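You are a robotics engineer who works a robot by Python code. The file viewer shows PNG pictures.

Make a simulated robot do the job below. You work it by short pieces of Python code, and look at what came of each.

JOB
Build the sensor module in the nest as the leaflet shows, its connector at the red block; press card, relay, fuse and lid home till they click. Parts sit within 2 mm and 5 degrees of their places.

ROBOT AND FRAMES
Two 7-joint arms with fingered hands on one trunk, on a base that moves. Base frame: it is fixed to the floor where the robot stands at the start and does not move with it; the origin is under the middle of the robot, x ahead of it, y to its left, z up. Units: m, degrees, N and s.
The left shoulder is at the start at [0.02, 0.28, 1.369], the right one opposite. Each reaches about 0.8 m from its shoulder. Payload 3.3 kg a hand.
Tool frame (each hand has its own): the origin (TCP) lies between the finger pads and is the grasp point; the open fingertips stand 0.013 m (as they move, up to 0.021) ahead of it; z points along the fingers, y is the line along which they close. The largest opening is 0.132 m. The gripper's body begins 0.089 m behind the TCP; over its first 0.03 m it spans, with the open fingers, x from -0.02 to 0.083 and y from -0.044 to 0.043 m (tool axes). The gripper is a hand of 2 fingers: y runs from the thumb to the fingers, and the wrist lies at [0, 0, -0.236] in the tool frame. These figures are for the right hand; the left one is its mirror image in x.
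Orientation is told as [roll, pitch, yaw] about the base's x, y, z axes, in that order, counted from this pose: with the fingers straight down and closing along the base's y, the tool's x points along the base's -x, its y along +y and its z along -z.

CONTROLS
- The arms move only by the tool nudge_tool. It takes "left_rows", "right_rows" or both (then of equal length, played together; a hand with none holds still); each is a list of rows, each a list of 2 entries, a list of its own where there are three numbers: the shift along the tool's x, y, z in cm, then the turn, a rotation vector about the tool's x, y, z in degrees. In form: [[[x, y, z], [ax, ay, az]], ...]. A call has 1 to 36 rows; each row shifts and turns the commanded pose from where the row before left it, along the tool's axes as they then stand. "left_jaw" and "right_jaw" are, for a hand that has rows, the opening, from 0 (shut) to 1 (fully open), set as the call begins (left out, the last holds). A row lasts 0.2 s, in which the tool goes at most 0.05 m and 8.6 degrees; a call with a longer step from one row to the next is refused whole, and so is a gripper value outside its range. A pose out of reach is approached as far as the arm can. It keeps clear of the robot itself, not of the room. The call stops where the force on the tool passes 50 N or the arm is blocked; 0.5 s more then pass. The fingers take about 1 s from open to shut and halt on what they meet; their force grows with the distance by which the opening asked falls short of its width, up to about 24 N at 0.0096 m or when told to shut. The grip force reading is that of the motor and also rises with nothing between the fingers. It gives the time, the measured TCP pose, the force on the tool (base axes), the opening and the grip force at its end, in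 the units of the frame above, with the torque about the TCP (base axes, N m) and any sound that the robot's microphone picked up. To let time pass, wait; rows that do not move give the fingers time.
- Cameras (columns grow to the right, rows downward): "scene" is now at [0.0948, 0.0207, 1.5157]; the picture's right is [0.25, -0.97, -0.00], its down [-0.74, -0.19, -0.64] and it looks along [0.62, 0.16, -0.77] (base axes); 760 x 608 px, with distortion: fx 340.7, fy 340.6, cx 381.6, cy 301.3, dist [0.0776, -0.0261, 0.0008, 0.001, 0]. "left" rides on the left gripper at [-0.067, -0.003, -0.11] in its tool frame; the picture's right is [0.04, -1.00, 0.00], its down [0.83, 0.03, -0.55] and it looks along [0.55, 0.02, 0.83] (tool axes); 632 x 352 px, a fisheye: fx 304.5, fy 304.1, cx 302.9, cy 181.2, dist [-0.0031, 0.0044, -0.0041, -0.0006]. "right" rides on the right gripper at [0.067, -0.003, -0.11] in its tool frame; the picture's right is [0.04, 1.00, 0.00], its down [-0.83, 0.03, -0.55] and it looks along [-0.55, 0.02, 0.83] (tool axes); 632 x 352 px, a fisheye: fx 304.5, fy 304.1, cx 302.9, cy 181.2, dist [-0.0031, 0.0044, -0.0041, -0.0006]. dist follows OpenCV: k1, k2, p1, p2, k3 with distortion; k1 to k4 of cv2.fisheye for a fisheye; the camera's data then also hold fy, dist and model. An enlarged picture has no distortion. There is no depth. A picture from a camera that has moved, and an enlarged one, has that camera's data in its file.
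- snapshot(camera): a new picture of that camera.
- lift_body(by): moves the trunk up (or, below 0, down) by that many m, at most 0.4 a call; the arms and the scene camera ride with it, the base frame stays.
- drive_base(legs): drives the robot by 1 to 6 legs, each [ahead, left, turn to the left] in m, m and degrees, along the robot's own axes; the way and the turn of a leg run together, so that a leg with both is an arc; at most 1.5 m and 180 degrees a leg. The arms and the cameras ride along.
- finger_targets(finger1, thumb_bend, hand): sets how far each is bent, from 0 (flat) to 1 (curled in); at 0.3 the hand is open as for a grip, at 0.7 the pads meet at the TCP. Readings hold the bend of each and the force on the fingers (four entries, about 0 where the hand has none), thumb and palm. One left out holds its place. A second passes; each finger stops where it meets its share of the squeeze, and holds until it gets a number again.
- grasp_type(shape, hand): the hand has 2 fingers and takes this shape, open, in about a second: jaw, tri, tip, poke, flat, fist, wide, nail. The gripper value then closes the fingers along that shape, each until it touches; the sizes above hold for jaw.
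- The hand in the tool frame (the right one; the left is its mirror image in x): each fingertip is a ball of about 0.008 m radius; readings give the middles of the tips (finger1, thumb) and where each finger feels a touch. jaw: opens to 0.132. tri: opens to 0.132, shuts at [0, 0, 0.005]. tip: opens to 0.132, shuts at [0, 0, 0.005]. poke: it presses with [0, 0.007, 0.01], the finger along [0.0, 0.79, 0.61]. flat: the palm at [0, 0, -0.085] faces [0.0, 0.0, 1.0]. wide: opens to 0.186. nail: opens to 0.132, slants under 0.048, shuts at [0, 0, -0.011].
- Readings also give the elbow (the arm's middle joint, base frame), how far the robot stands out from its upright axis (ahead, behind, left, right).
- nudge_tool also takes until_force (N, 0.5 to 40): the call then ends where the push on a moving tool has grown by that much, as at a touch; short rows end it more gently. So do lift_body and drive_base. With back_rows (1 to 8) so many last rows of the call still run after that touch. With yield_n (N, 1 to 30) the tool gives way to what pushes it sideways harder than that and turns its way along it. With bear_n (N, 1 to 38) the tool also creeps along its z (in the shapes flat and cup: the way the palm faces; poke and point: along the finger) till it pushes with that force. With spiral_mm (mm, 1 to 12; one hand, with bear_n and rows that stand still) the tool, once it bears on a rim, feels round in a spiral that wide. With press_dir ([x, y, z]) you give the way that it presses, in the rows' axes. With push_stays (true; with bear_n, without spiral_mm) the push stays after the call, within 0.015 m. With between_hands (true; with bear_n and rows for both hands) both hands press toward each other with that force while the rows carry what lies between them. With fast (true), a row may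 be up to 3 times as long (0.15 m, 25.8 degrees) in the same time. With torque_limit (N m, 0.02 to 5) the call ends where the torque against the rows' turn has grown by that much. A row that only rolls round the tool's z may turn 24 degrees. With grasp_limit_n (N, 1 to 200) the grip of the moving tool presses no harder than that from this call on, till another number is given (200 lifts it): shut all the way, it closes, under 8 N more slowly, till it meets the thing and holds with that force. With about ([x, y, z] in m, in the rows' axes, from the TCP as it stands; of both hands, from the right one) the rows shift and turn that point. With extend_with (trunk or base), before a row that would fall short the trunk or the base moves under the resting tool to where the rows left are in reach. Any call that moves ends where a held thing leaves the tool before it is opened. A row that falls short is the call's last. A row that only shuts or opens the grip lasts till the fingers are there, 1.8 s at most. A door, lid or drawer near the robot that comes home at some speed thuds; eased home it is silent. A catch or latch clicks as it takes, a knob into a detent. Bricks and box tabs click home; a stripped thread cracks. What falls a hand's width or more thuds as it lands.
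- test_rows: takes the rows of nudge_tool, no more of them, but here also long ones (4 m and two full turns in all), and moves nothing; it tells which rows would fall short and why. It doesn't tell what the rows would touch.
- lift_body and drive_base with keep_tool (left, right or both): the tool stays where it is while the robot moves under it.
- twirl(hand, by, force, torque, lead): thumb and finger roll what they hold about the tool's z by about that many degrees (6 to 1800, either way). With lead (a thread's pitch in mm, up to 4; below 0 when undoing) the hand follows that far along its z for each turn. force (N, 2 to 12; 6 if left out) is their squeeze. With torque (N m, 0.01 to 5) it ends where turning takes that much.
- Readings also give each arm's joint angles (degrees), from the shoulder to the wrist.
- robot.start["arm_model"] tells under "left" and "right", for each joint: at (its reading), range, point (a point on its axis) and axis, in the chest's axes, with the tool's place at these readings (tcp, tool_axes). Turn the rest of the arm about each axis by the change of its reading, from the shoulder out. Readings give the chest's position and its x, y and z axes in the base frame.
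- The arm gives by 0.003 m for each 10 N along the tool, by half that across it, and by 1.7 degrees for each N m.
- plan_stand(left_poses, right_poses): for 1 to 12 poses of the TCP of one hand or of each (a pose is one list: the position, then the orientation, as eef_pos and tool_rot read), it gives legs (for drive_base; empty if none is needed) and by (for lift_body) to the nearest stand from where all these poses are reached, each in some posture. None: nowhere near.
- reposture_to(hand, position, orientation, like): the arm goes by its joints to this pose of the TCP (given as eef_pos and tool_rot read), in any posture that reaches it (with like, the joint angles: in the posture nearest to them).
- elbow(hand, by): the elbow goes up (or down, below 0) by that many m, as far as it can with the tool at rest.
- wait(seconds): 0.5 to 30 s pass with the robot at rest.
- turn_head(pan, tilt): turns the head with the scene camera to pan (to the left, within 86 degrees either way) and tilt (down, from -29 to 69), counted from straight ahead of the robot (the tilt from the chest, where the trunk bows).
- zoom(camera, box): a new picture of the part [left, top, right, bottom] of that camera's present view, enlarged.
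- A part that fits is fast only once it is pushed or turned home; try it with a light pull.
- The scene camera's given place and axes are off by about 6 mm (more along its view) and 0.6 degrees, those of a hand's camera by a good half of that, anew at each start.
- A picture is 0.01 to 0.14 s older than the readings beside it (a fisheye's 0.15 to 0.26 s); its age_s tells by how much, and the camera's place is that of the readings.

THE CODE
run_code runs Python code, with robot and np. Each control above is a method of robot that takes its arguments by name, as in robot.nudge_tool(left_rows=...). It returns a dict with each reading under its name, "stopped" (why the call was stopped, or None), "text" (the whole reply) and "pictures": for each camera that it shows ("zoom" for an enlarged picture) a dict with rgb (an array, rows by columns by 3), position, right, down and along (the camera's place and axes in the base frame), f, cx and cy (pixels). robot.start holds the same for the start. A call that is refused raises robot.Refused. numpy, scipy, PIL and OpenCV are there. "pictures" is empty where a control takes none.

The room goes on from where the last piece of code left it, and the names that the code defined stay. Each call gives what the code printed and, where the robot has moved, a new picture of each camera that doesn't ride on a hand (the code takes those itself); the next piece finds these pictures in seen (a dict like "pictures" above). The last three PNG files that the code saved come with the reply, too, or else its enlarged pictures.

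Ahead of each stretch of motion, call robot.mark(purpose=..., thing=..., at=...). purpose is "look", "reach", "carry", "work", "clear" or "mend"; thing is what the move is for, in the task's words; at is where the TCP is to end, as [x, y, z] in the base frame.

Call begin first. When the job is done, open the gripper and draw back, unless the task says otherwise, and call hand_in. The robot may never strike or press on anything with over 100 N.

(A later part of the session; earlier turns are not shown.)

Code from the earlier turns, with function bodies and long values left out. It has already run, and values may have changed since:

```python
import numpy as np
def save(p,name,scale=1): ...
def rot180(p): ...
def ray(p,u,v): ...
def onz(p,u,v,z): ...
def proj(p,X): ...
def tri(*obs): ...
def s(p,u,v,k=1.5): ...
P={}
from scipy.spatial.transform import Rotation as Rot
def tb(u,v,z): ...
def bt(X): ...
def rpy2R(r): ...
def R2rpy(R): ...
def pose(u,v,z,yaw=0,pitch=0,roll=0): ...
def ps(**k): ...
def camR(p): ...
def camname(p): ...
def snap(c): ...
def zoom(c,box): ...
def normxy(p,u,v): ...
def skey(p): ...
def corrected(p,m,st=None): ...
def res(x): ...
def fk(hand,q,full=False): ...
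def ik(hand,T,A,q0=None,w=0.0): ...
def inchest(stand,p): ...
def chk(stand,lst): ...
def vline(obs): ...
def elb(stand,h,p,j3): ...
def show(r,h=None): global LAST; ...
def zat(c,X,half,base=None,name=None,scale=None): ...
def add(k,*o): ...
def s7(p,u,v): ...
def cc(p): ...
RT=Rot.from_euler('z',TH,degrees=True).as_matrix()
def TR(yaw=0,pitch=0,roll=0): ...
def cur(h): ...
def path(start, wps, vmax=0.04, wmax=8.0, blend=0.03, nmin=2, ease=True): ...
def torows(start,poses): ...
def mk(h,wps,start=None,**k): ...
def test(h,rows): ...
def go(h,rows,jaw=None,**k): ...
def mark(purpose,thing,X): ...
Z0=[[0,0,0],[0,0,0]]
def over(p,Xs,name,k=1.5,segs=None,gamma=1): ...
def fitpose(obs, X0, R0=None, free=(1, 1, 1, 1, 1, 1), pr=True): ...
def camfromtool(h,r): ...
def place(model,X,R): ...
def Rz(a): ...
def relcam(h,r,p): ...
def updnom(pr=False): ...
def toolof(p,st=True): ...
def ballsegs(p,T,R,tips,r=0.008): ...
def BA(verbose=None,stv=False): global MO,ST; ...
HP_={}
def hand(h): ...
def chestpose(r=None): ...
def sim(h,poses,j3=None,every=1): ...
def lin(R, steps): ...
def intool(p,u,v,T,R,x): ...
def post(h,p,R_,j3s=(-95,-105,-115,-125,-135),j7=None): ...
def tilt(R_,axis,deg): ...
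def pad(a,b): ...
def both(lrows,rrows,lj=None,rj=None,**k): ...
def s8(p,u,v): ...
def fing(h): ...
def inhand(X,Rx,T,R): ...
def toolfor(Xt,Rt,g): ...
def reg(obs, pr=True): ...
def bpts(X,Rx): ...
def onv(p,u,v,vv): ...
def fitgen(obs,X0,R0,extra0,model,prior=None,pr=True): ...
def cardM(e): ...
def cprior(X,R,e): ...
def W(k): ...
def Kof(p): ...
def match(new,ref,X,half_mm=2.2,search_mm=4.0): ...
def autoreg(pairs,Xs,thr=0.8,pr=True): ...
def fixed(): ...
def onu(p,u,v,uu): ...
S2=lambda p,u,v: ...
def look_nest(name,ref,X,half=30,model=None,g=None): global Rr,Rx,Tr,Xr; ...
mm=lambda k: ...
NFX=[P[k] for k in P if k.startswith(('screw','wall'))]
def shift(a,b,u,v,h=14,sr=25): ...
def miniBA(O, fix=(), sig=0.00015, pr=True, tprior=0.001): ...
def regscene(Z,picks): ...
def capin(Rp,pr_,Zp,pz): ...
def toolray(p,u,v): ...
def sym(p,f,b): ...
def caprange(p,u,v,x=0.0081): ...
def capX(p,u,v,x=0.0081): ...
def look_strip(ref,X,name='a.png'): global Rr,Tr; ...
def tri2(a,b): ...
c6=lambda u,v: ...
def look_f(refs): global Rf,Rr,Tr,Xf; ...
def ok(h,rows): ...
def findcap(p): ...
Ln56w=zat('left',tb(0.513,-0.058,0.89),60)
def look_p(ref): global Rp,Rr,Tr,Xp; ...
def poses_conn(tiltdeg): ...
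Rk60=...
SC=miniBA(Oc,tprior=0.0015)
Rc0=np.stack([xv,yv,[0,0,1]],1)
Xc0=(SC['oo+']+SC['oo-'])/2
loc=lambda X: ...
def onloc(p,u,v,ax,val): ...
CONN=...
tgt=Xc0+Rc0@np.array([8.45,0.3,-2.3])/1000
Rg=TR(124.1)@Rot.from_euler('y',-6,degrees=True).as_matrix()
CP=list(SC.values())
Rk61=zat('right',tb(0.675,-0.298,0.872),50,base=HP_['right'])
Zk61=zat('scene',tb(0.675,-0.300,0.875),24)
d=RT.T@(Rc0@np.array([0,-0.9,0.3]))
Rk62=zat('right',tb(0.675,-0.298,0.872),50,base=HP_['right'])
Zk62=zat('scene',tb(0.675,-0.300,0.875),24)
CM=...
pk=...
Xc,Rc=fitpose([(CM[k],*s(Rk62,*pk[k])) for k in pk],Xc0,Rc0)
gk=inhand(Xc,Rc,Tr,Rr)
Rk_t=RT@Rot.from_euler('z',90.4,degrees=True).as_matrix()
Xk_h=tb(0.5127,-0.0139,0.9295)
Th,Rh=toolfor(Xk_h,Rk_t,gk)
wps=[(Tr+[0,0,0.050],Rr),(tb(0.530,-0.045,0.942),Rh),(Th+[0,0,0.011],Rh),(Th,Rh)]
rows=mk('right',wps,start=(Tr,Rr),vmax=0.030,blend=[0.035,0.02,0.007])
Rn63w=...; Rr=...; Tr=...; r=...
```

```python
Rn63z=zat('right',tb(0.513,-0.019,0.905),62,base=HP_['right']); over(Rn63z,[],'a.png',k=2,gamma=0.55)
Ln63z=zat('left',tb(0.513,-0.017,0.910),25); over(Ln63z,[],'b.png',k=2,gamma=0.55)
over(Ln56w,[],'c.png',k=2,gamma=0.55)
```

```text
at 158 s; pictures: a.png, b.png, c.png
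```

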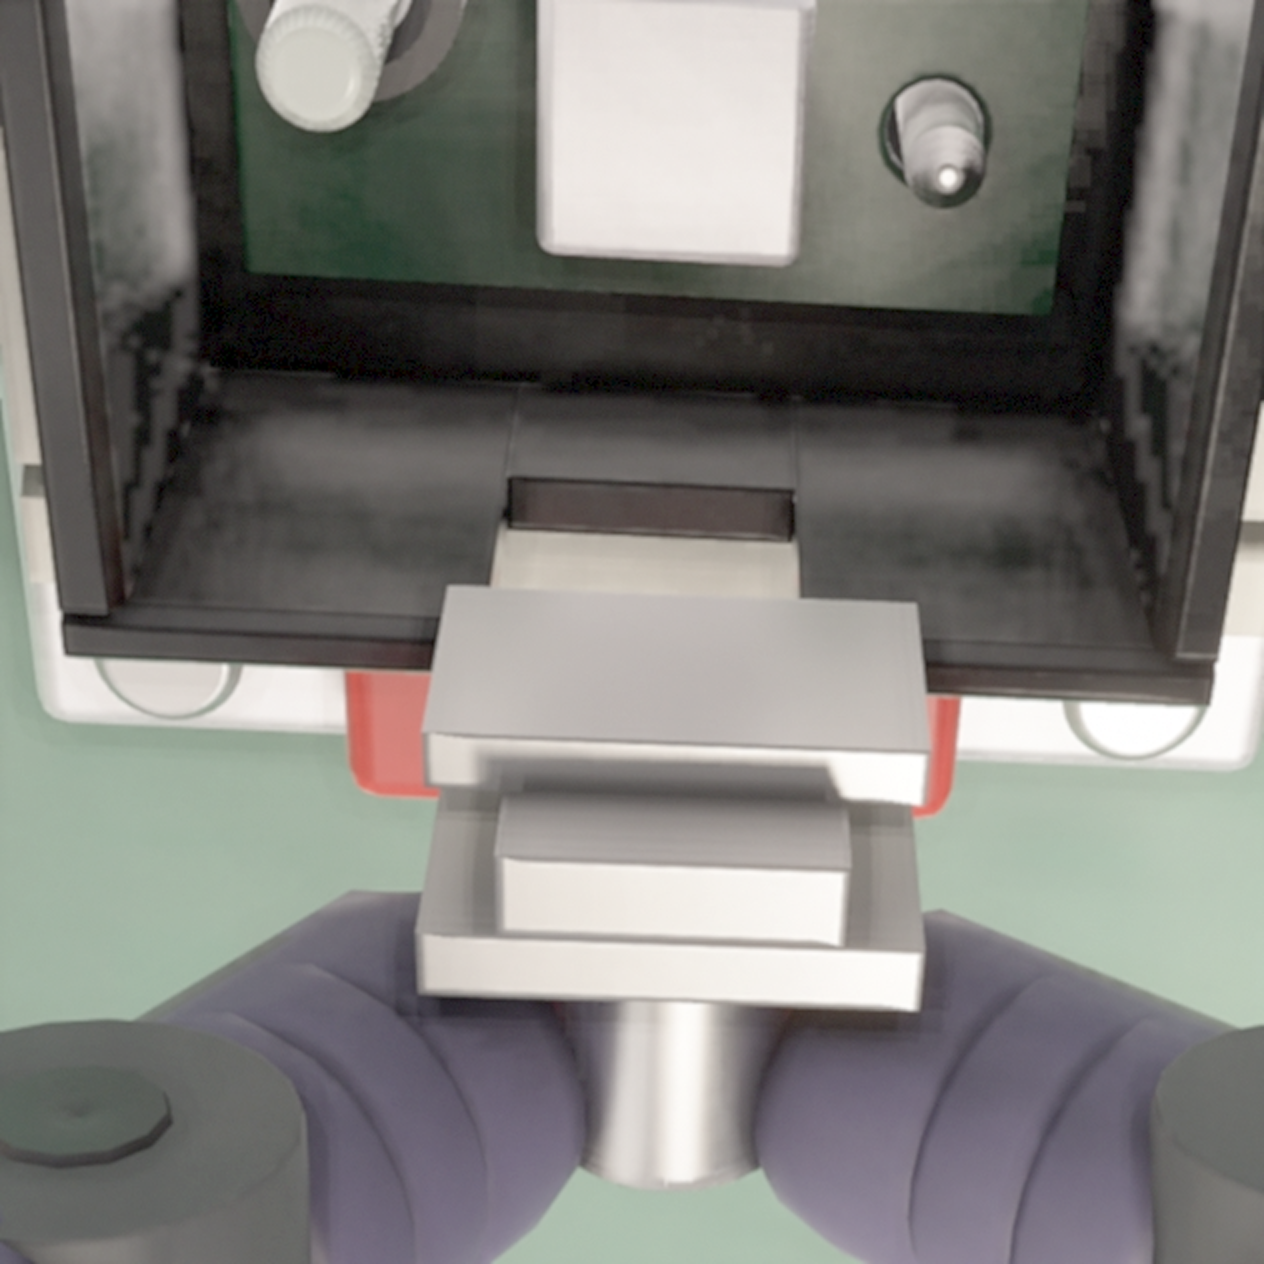

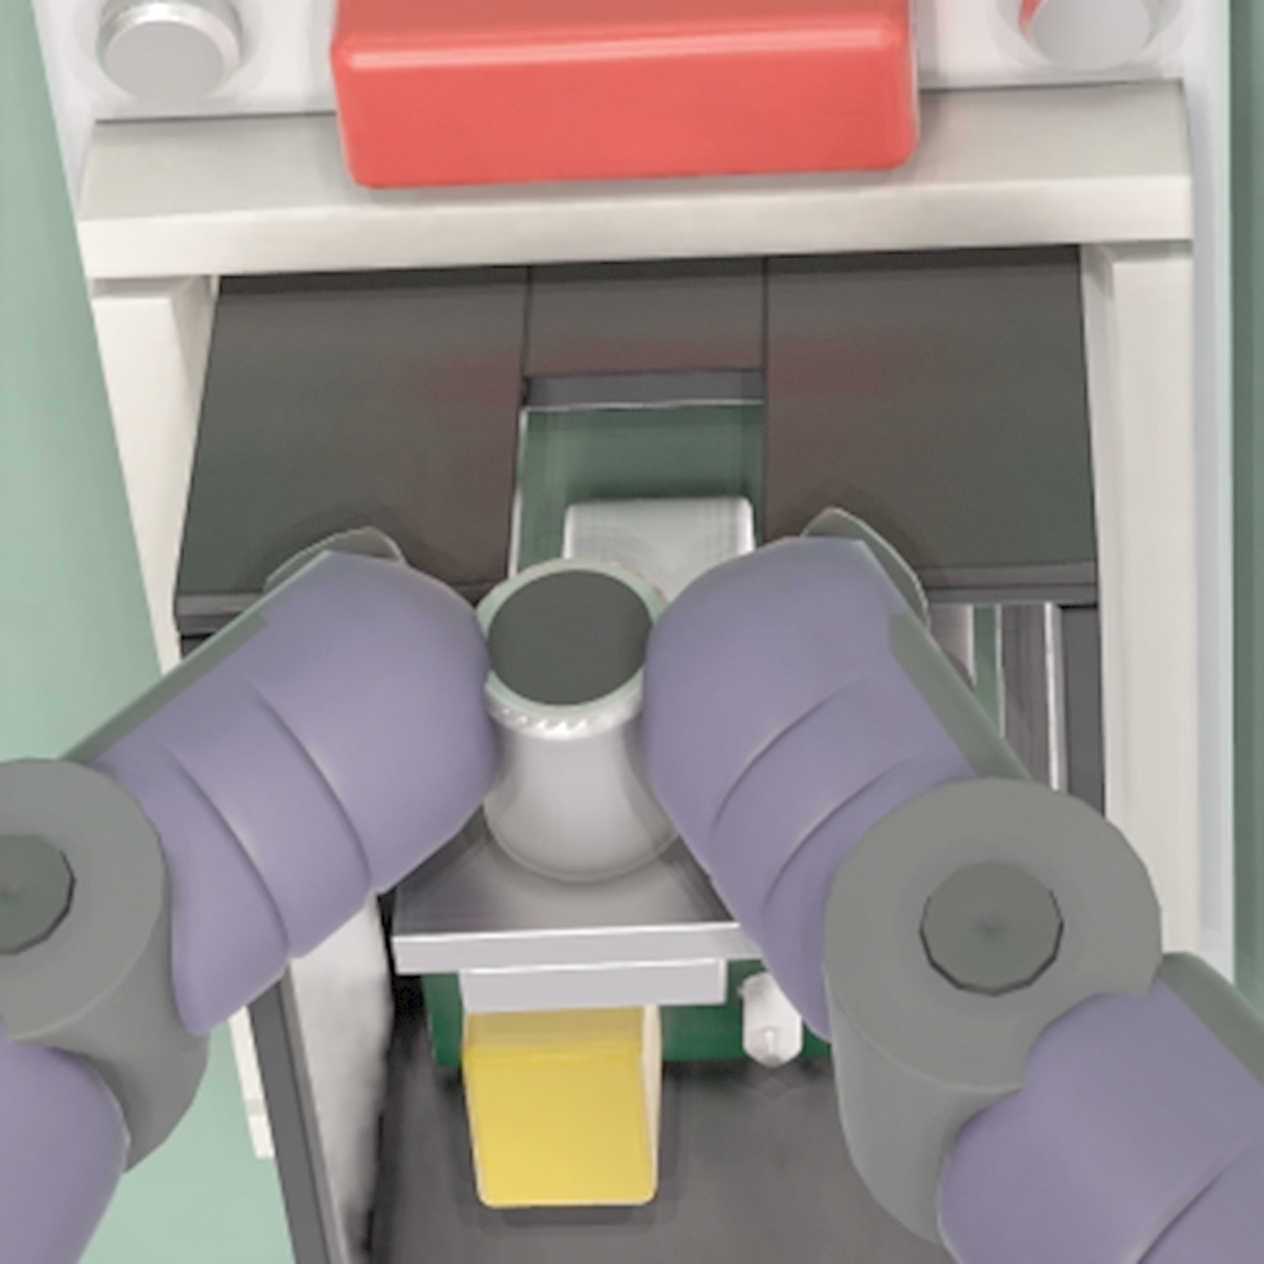

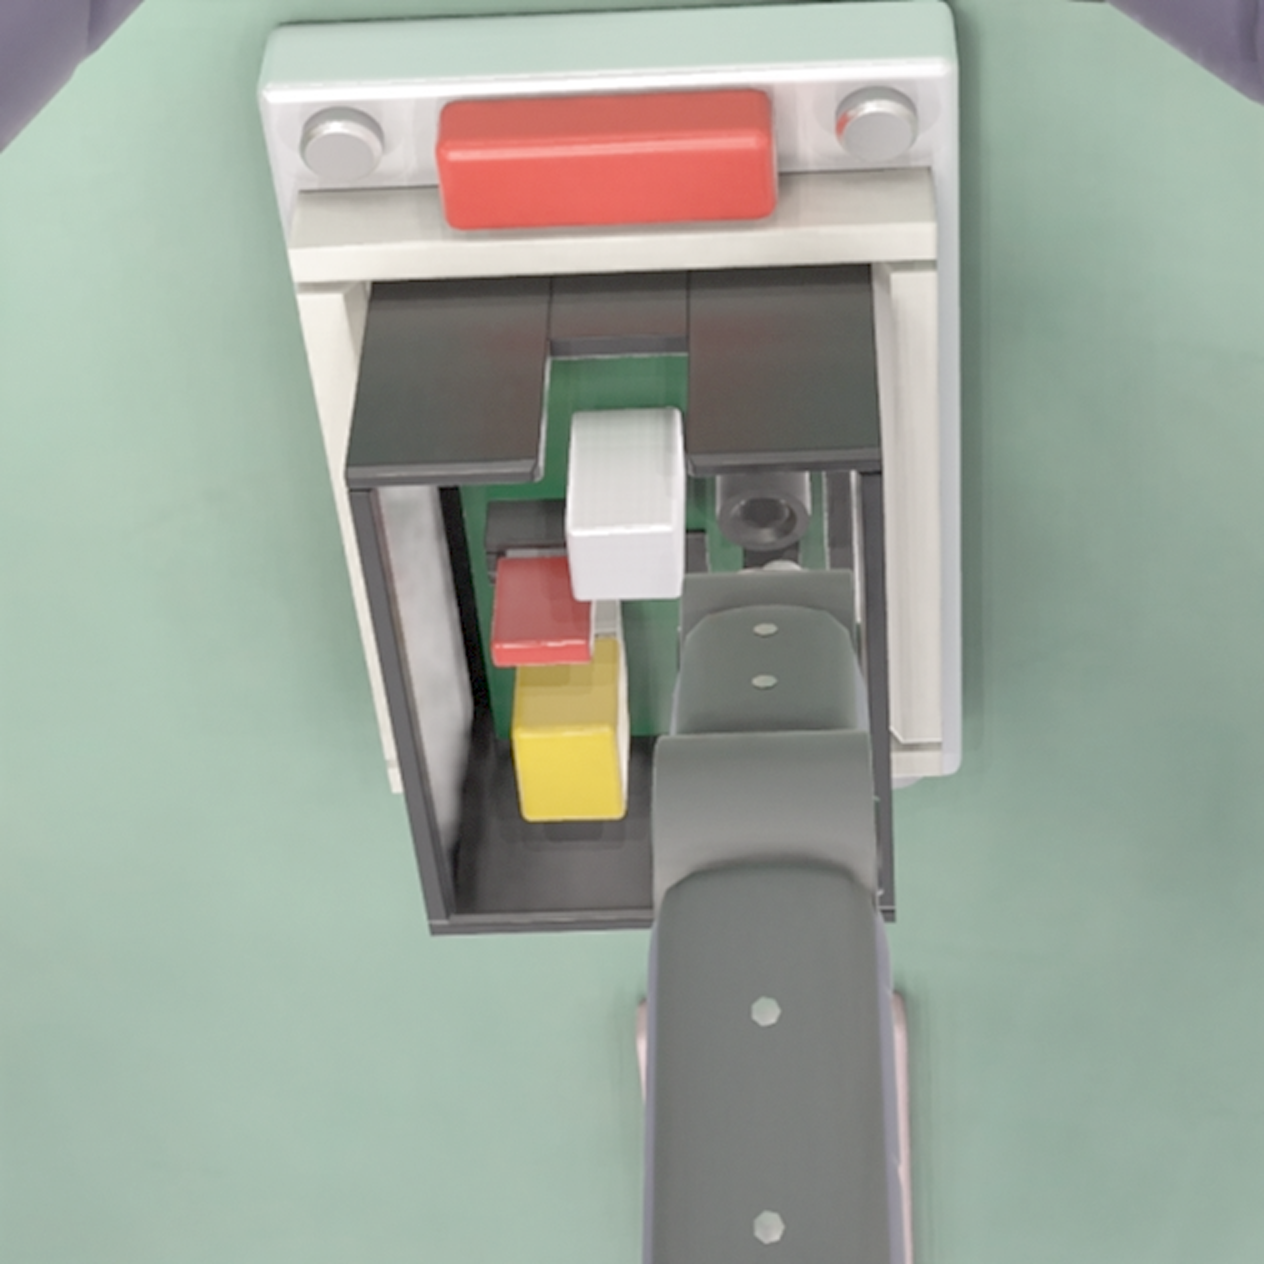

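```python
R_,L_=Rn63z,Ln63z
pk={'oo-':(420,992),'oo+':(919,1011),'oi-':(417,933),'oi+':(923,953),'ci-':(499,856),'ci+':(848,870),'ig-':(427,784),'ig+':(923,805),'ii-':(424,732),'ii+':(928,753),'ib-':(447,585),'ib+':(917,604)}
pl_={'oo+':(393,937),'oi+':(397,973),'ci+':(466,1011),'ci-':(726,1002)}
On={'n in B':[S2(R_,509,477),S2(L_,763,403)],'n in F':[S2(R_,794,489),S2(L_,525,411)],'n out B':[S2(R_,508,528),S2(L_,763,369)],'n out F':[S2(R_,793,541),S2(L_,526,377)],
'rim BL':[S2(R_,65,654),S2(L_,1097,584)],'rim FL':[S2(R_,1209,704),S2(L_,177,617)],
'relay FL':[S2(Rn63w,831,250),S2(L_,463,1052)],'relay BL':[S2(Rn63w,693,242),S2(L_,645,1048)]}
for k in pl_: On[k]=[S2(R_,*pk[k]),S2(L_,*pl_[k])]
SN=miniBA(On,tprior=0.0015)
Tr,Rr=toolof(HP_['right']); print('tool',bt(Tr)*1000)
Xk,Rk=fitpose([(CM[k],*S2(R_,*pk[k])) for k in pk]+[(CM[k],*S2(L_,*pl_[k])) for k in pl_]+[((13,0,-9.25),*S2(L_,571,637))],Tr+Rr@gk[0],Rr@gk[1])
print('in hand',inhand(Xk,Rk,Tr,Rr)[0]*1000,gk[0]*1000)
nb=np.mean([SN[k] for k in ('n in B','n in F','n out B','n out F')],0); print('notch bottom',bt(nb)*1000)
print('groove bottom centre',bt(Xk+Rk@np.array([-4.88,0,-18.5])/1000)*1000)
print('wall yaw',np.degrees(np.arctan2(*bt(SN['rim BL']-SN['rim FL'])[[1,0]])))
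```

```text
n in B [520.19 -21.07 889.14] [0.05 0.05]
n in F [505.3  -21.23 889.03] [0.12 0.12]
n out B [520.29 -18.17 888.98] [0.01 0.01]
n out F [505.37 -18.3  888.91] [0.1 0.1]
rim BL [540.26 -18.63 906.08] [0.01 0.01]
rim FL [485.43 -19.16 906.  ] [0.04 0.04]
relay FL [498.07 -68.23 901.63] [0.01 0.01]
relay BL [510.06 -68.11 901.81] [0.07 0.07]
oo+ [500.41 -16.98 930.14] [0.01 0.01]
oi+ [500.45 -19.96 930.27] [0.1 0.1]
ci+ [503.91 -23.7  930.15] [0.06 0.06]
ci- [518.23 -23.56 930.15] [0.13 0.13]
right [-0.23 -0.16  1.01] [0.  0.1 0.4]
left [ 0.23  0.16 -1.01] [ 0.2  0.  -0.3]
tool [510.1848  -8.3018 927.9486]
pose tab [510.9 -16.9 930.2] rpy [-0.02  0.03 90.78] res [0.05 0.11 0.09 0.05 0.11 0.07 0.04 0.05 0.06 0.07 0.14 0.11 0.16 0.23 0.11 0.29 0.05]
in hand [ 8.296  -0.5246 -3.2442] [ 8.2994 -0.6145 -3.3021]
notch bottom [512.7881 -19.6916 889.0161]
groove bottom centre [511.0089 -21.7952 911.6958]
wall yaw 0.5549493848440683
at 158 s; pictures: none, as the robot has not moved
```

```python
gk=inhand(Xk,Rk,Tr,Rr)
r=go('right',lin(Rr,[[0.7,0.8,-0.8],[0.8,1.0,-1.6],[0.28,0.3,-1.6]])+[Z0]); r=robot.wait(seconds=0.5); show(r,'right'); fing('right')
NP_=[SN[k] for k in ('n in B','n in F','n out B','n out F','rim BL','rim FL','relay FL','relay BL')]
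def look_k(refw,refz):
    global Tr,Rr,Xk,Rk
    hand('right')
    w=zat('right',tb(0.513,-0.035,0.895),125,base=HP_['right']); z=zat('right',tb(0.513,-0.019,0.900),62,base=HP_['right'])
    autoreg([(w,refw),(z,refz)],NP_+[W('blk BL'),W('blk FL'),W('blk BR'),W('blk FR'),P['n pin1'],tb(0.5276,-0.0447,0.905)]); Tr,Rr=toolof(HP_['right'])
    Xk=Tr+Rr@gk[0]; Rk=Rr@gk[1]; print('tool',bt(Tr)*1000,'groove-notch',bt(Xk+Rk@np.array([-4.88,0,-18.5])/1000-nb)*1000,Rot.from_matrix(RT.T@Rk).as_euler('xyz',degrees=True))
    over(z,NP_,'a.png',k=2,gamma=0.55,segs=place(CONN[:4],Xk,Rk))
    L=zat('left',tb(0.513,-0.017,0.905),25); over(L,[],'b.png',k=2,gamma=0.55)
    return w,z,L
Rn64w,Rn64z,Ln64=look_k(Rn63w,Rn63z)
```

```text
t 158.8 stopped: None
  right tab [ 0.512  -0.0043  0.9233] rot [ 0.5  -6.8  91.15] F [0.5, 0.9, -0.2] M [-0.03, 0.02, 0.01] w 0.0072 gf 6.3
    q [112.3, -6.8, -100.3, 90.9, -69.7, 19.6, 6.2] elbow [ 0.4584 -0.2403  1.2608] tips [[0.0004, 0.011, 0.0049], [-0.001, -0.0126, 0.0043]]
   ["right joints allow a turn about the tool's z of: [170.0, -170.0]", 'stops so far: 1']
   chest [ 0.1897 -0.0067  1.1635]
t 159.3 stopped: None
  right tab [ 0.5119 -0.0042  0.9232] rot [ 0.6  -6.8  91.15] F [-0.5, 0.7, -0.1] M [0.0, 0.0, -0.02] w 0.0072 gf 6.4
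    q [112.3, -6.8, -100.3, 90.9, -69.7, 19.6, 6.1] elbow [ 0.4584 -0.2403  1.2608] tips [[0.0004, 0.011, 0.0049], [-0.001, -0.0126, 0.0043]]
   ['stops so far: 1']
   chest [ 0.1897 -0.0067  1.1635]
   fingers [6.0, 0.0, 0.1, 0.0, 6.1, 0.1] touch [[-0.0001, 0.0061, 0.0066], [-0.0002, -0.0057, 0.0067]] meanF [-0.21, -0.25, -0.11]
autoreg right 22 pts rms 0.131 [-0.05 -2.    1.14] [-0.3 -0.4 -0.1]
tool [511.5113  -5.6283 923.2152] groove-notch [-0.4329  0.5376 17.9742] [-0.135   0.1448 90.7292]
at 159 s; pictures: scene, a.png, b.png
```

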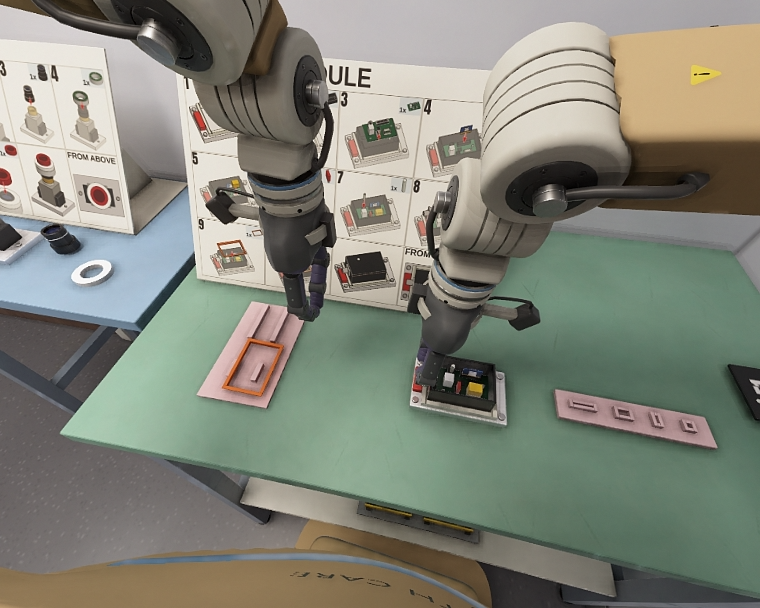

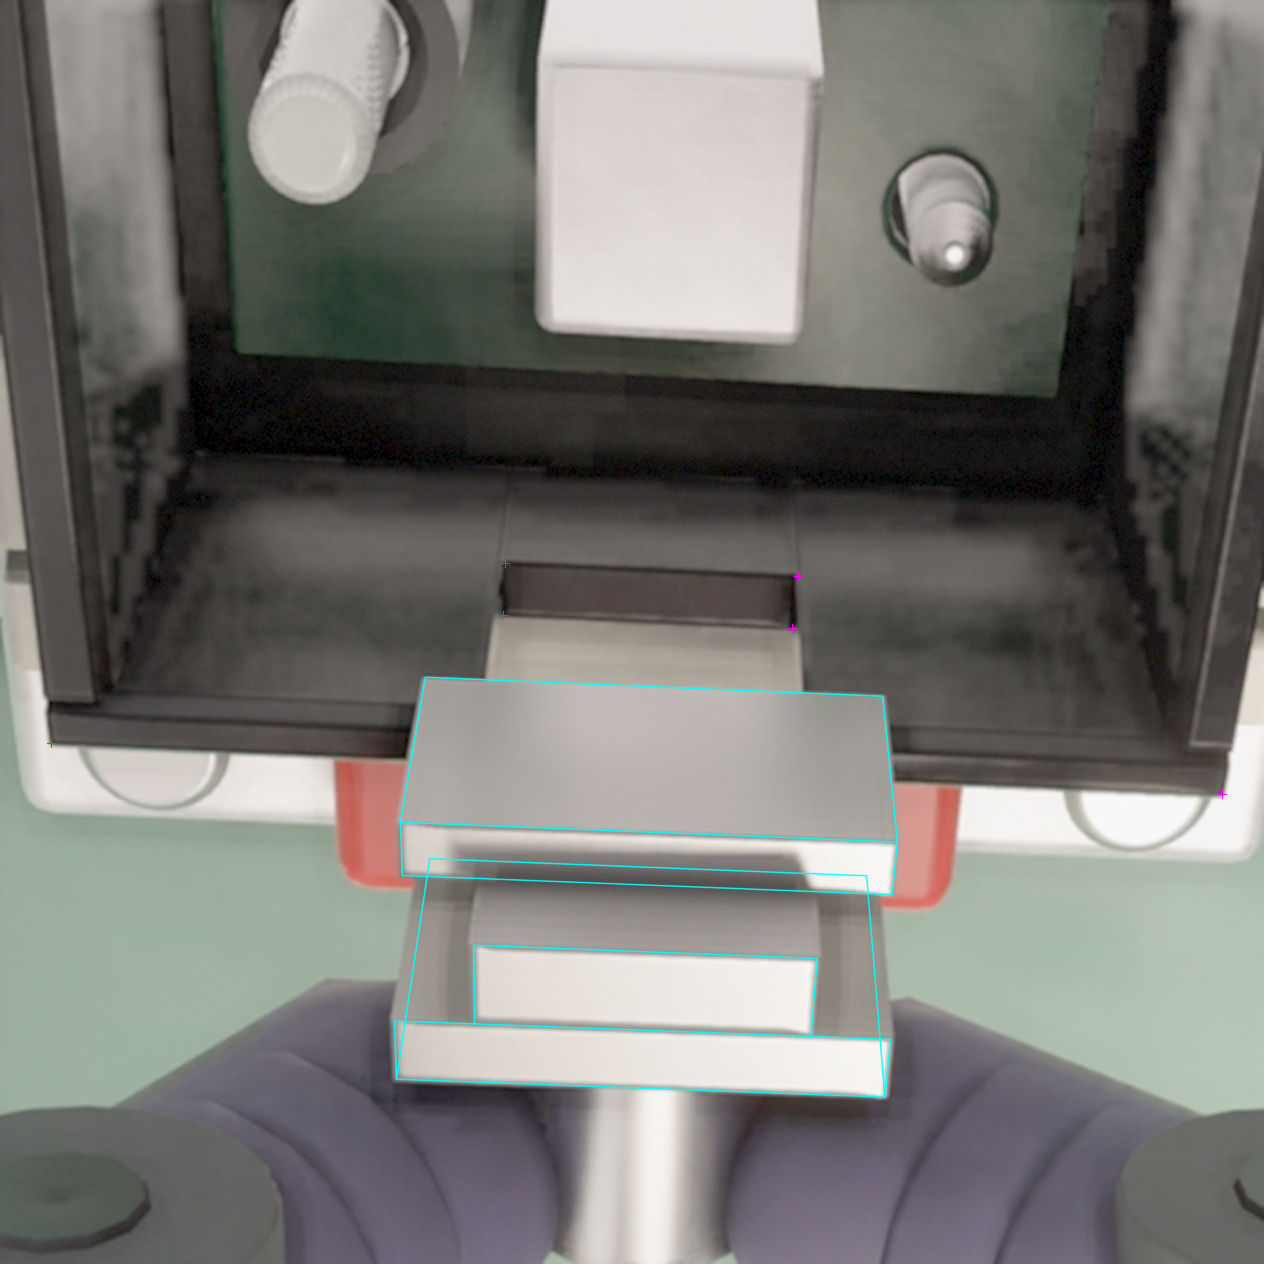

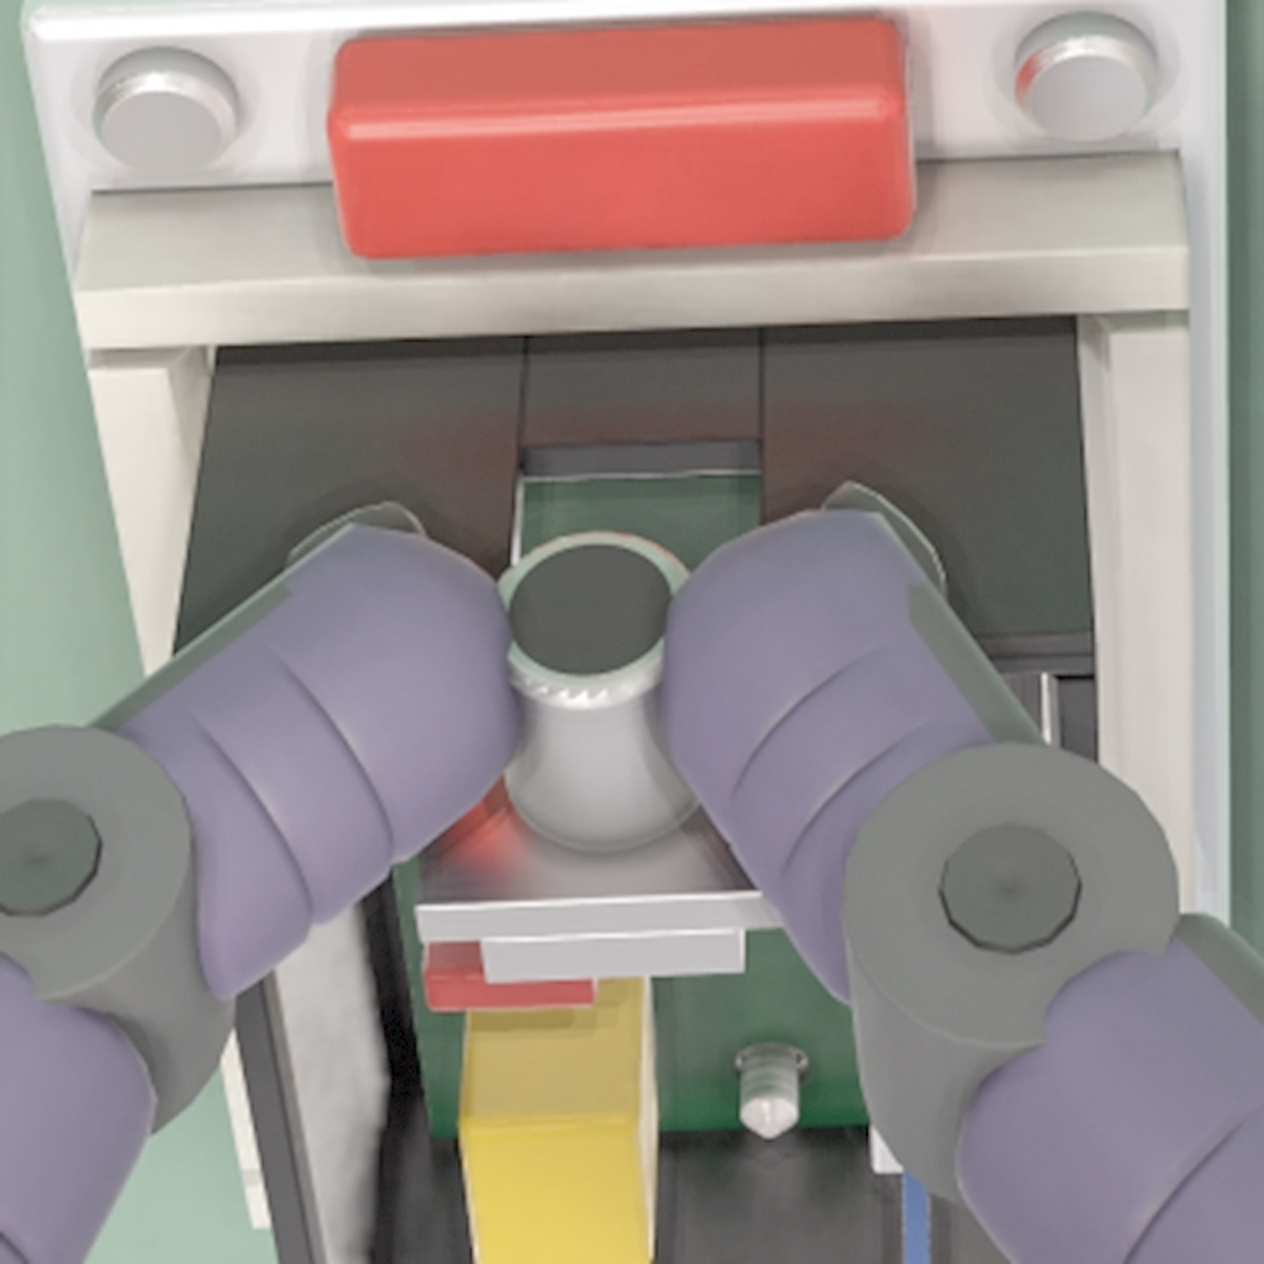

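```python
import inspect
print(Tr,Rr)
w,z,L=look_k(Rn64w,Rn64z)
```

```text
[0.4781 0.1818 0.9232] [[ 0.3833 -0.9222 -0.0518]
 [-0.9164 -0.3867  0.1032]
 [-0.1152  0.0079 -0.9933]]
autoreg right 25 pts rms 0.072 [-0.   -1.94  0.97] [-0.4  0.2  0.1]
tool [511.4796  -5.5526 923.062 ] groove-notch [-0.4713  0.6165 17.818 ] [-0.0999  0.1336 90.7434]
at 159 s; pictures: a.png, b.png
```

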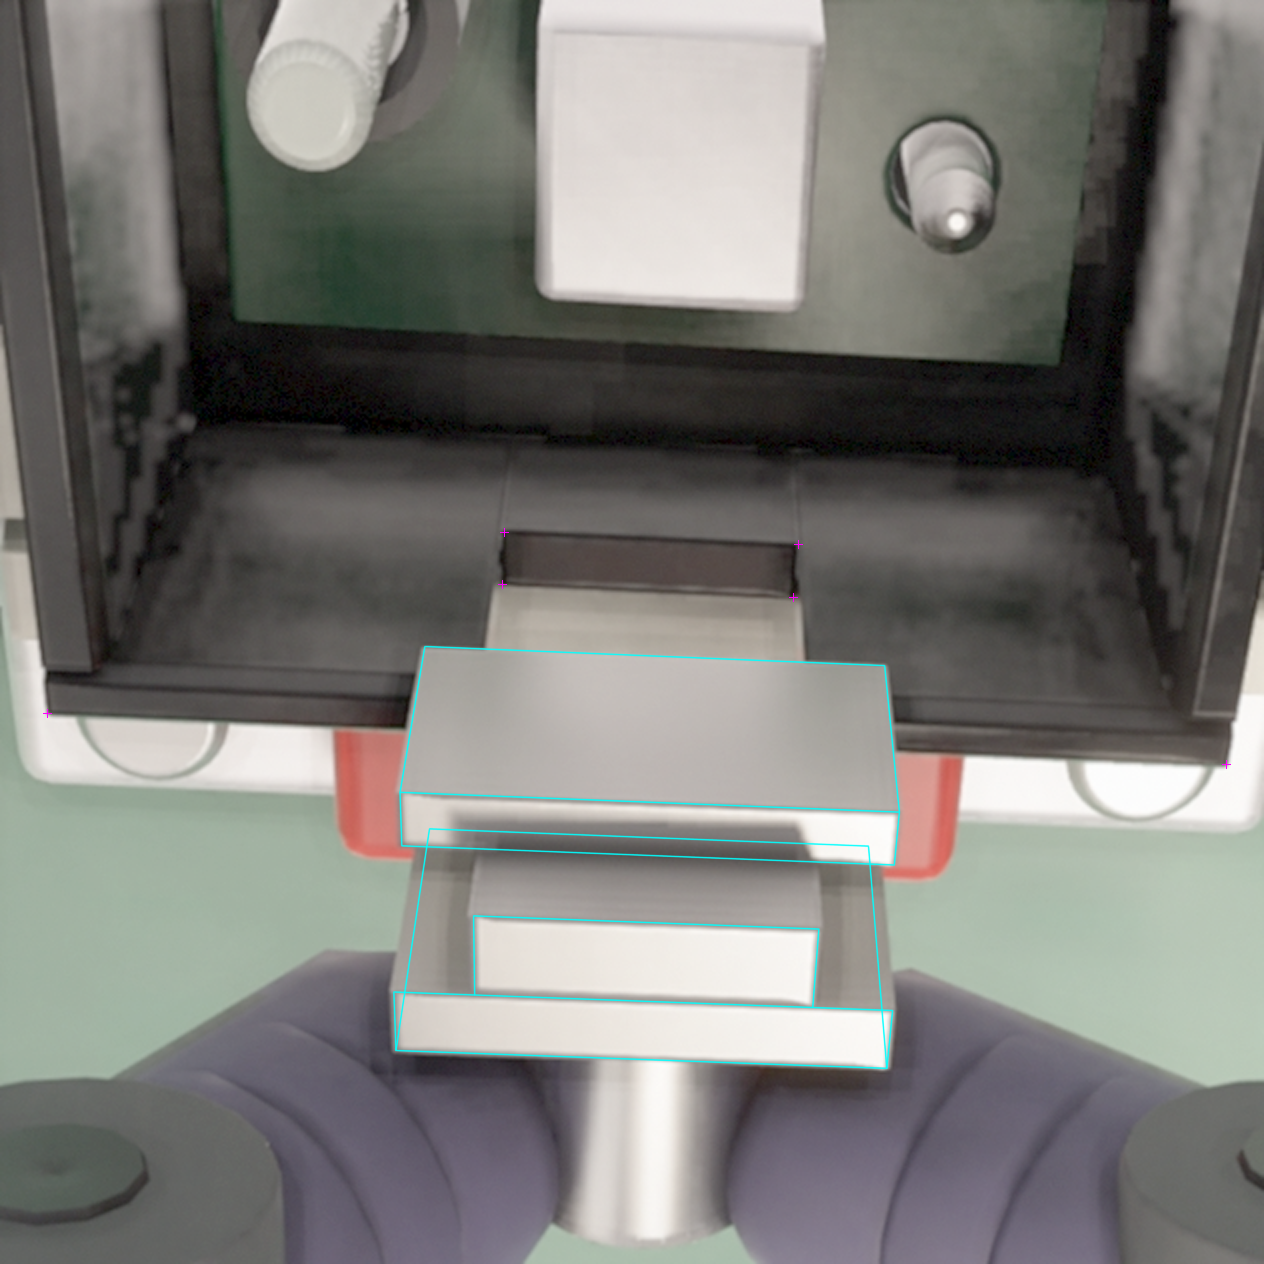

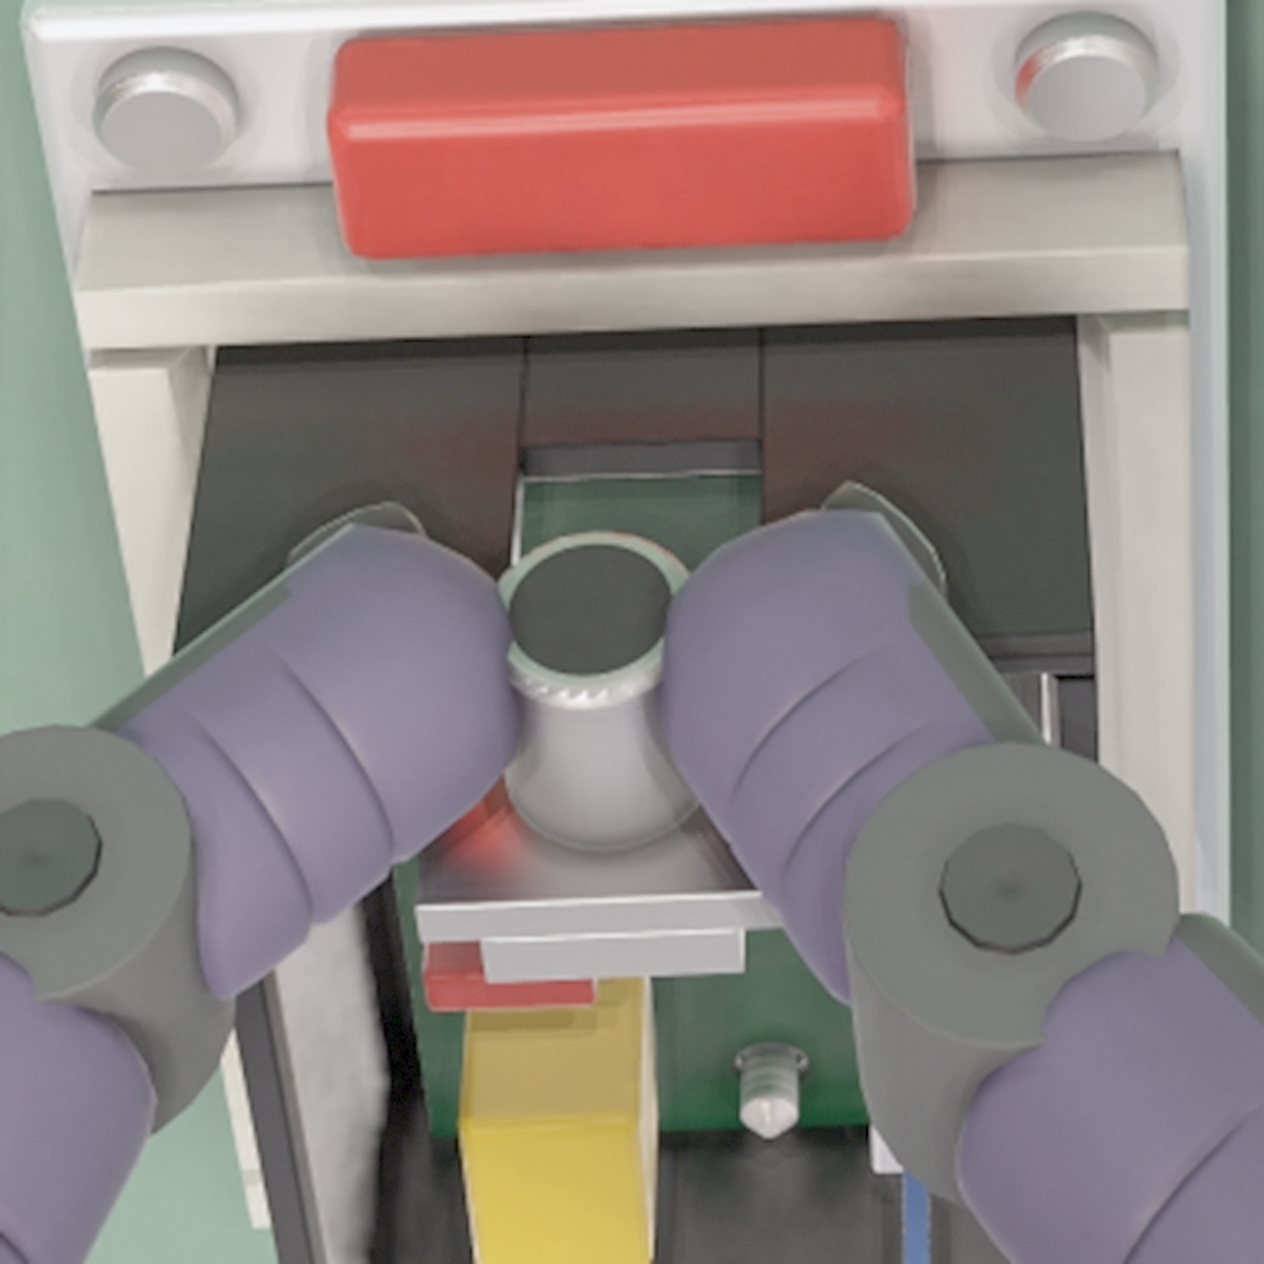

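```python
mark('carry','connector',tb(0.5119,-0.0061,0.9037))
steps=[(0.45,-0.6,-0.3),(0,0,-1),(0,0,-1),(0,0,-1),(0,0,-1.2),(0,0,-1.5),(0,0,-2),(0,0,-2.5),(0,0,-2.5),(0,0,-2),(0,0,-1.5),(0,0,-1)]
print(np.sum(steps,0))
rows=lin(Rr,steps)
if ok('right',rows):
    r=go('right',rows,until_force=3)
    r=robot.wait(seconds=0.5); show(r,'right')
    w,z,L=look_k(Rn64w,Rn64z)
```

```text
[  0.45  -0.6  -17.5 ]
12 rows: every row is in reach
t 161.9 stopped: None
  right tab [ 0.5127 -0.0066  0.9054] rot [ 0.5  -6.7  91.15] F [0.3, 0.4, -0.3] M [0.04, 0.05, 0.0] w 0.0069 gf 6.7
    q [110.2, -6.9, -101.6, 91.1, -68.7, 17.5, 6.0] elbow [ 0.4646 -0.2384  1.2474] tips [[-0.0011, 0.0116, 0.0058], [-0.001, -0.0126, 0.0043]]
   ["right joints allow a turn about the tool's z of: [170.0, -160.0]", 'stops so far: 1']
   chest [ 0.1898 -0.0067  1.1635]
t 162.4 stopped: None
  right tab [ 0.5125 -0.0066  0.9054] rot [ 0.6  -6.8  91.15] F [-0.5, 0.3, -1.2] M [-0.02, 0.02, 0.0] w 0.0069 gf 6.7
    q [110.2, -6.9, -101.6, 91.1, -68.7, 17.5, 6.0] elbow [ 0.4646 -0.2384  1.2474] tips [[-0.0011, 0.0116, 0.0058], [-0.001, -0.0126, 0.0043]]
   ['stops so far: 1']
   chest [ 0.1898 -0.0067  1.1635]
autoreg right 12 pts rms 0.116 [ 0.13 -2.13  1.73] [-0.3 -0.1 -1. ]
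tool [512.1173  -6.5009 906.7736] groove-notch [ 0.1246 -0.3052  1.5053] [-0.0351  0.0337 90.6454]
at 162 s; pictures: scene, a.png, b.png
```

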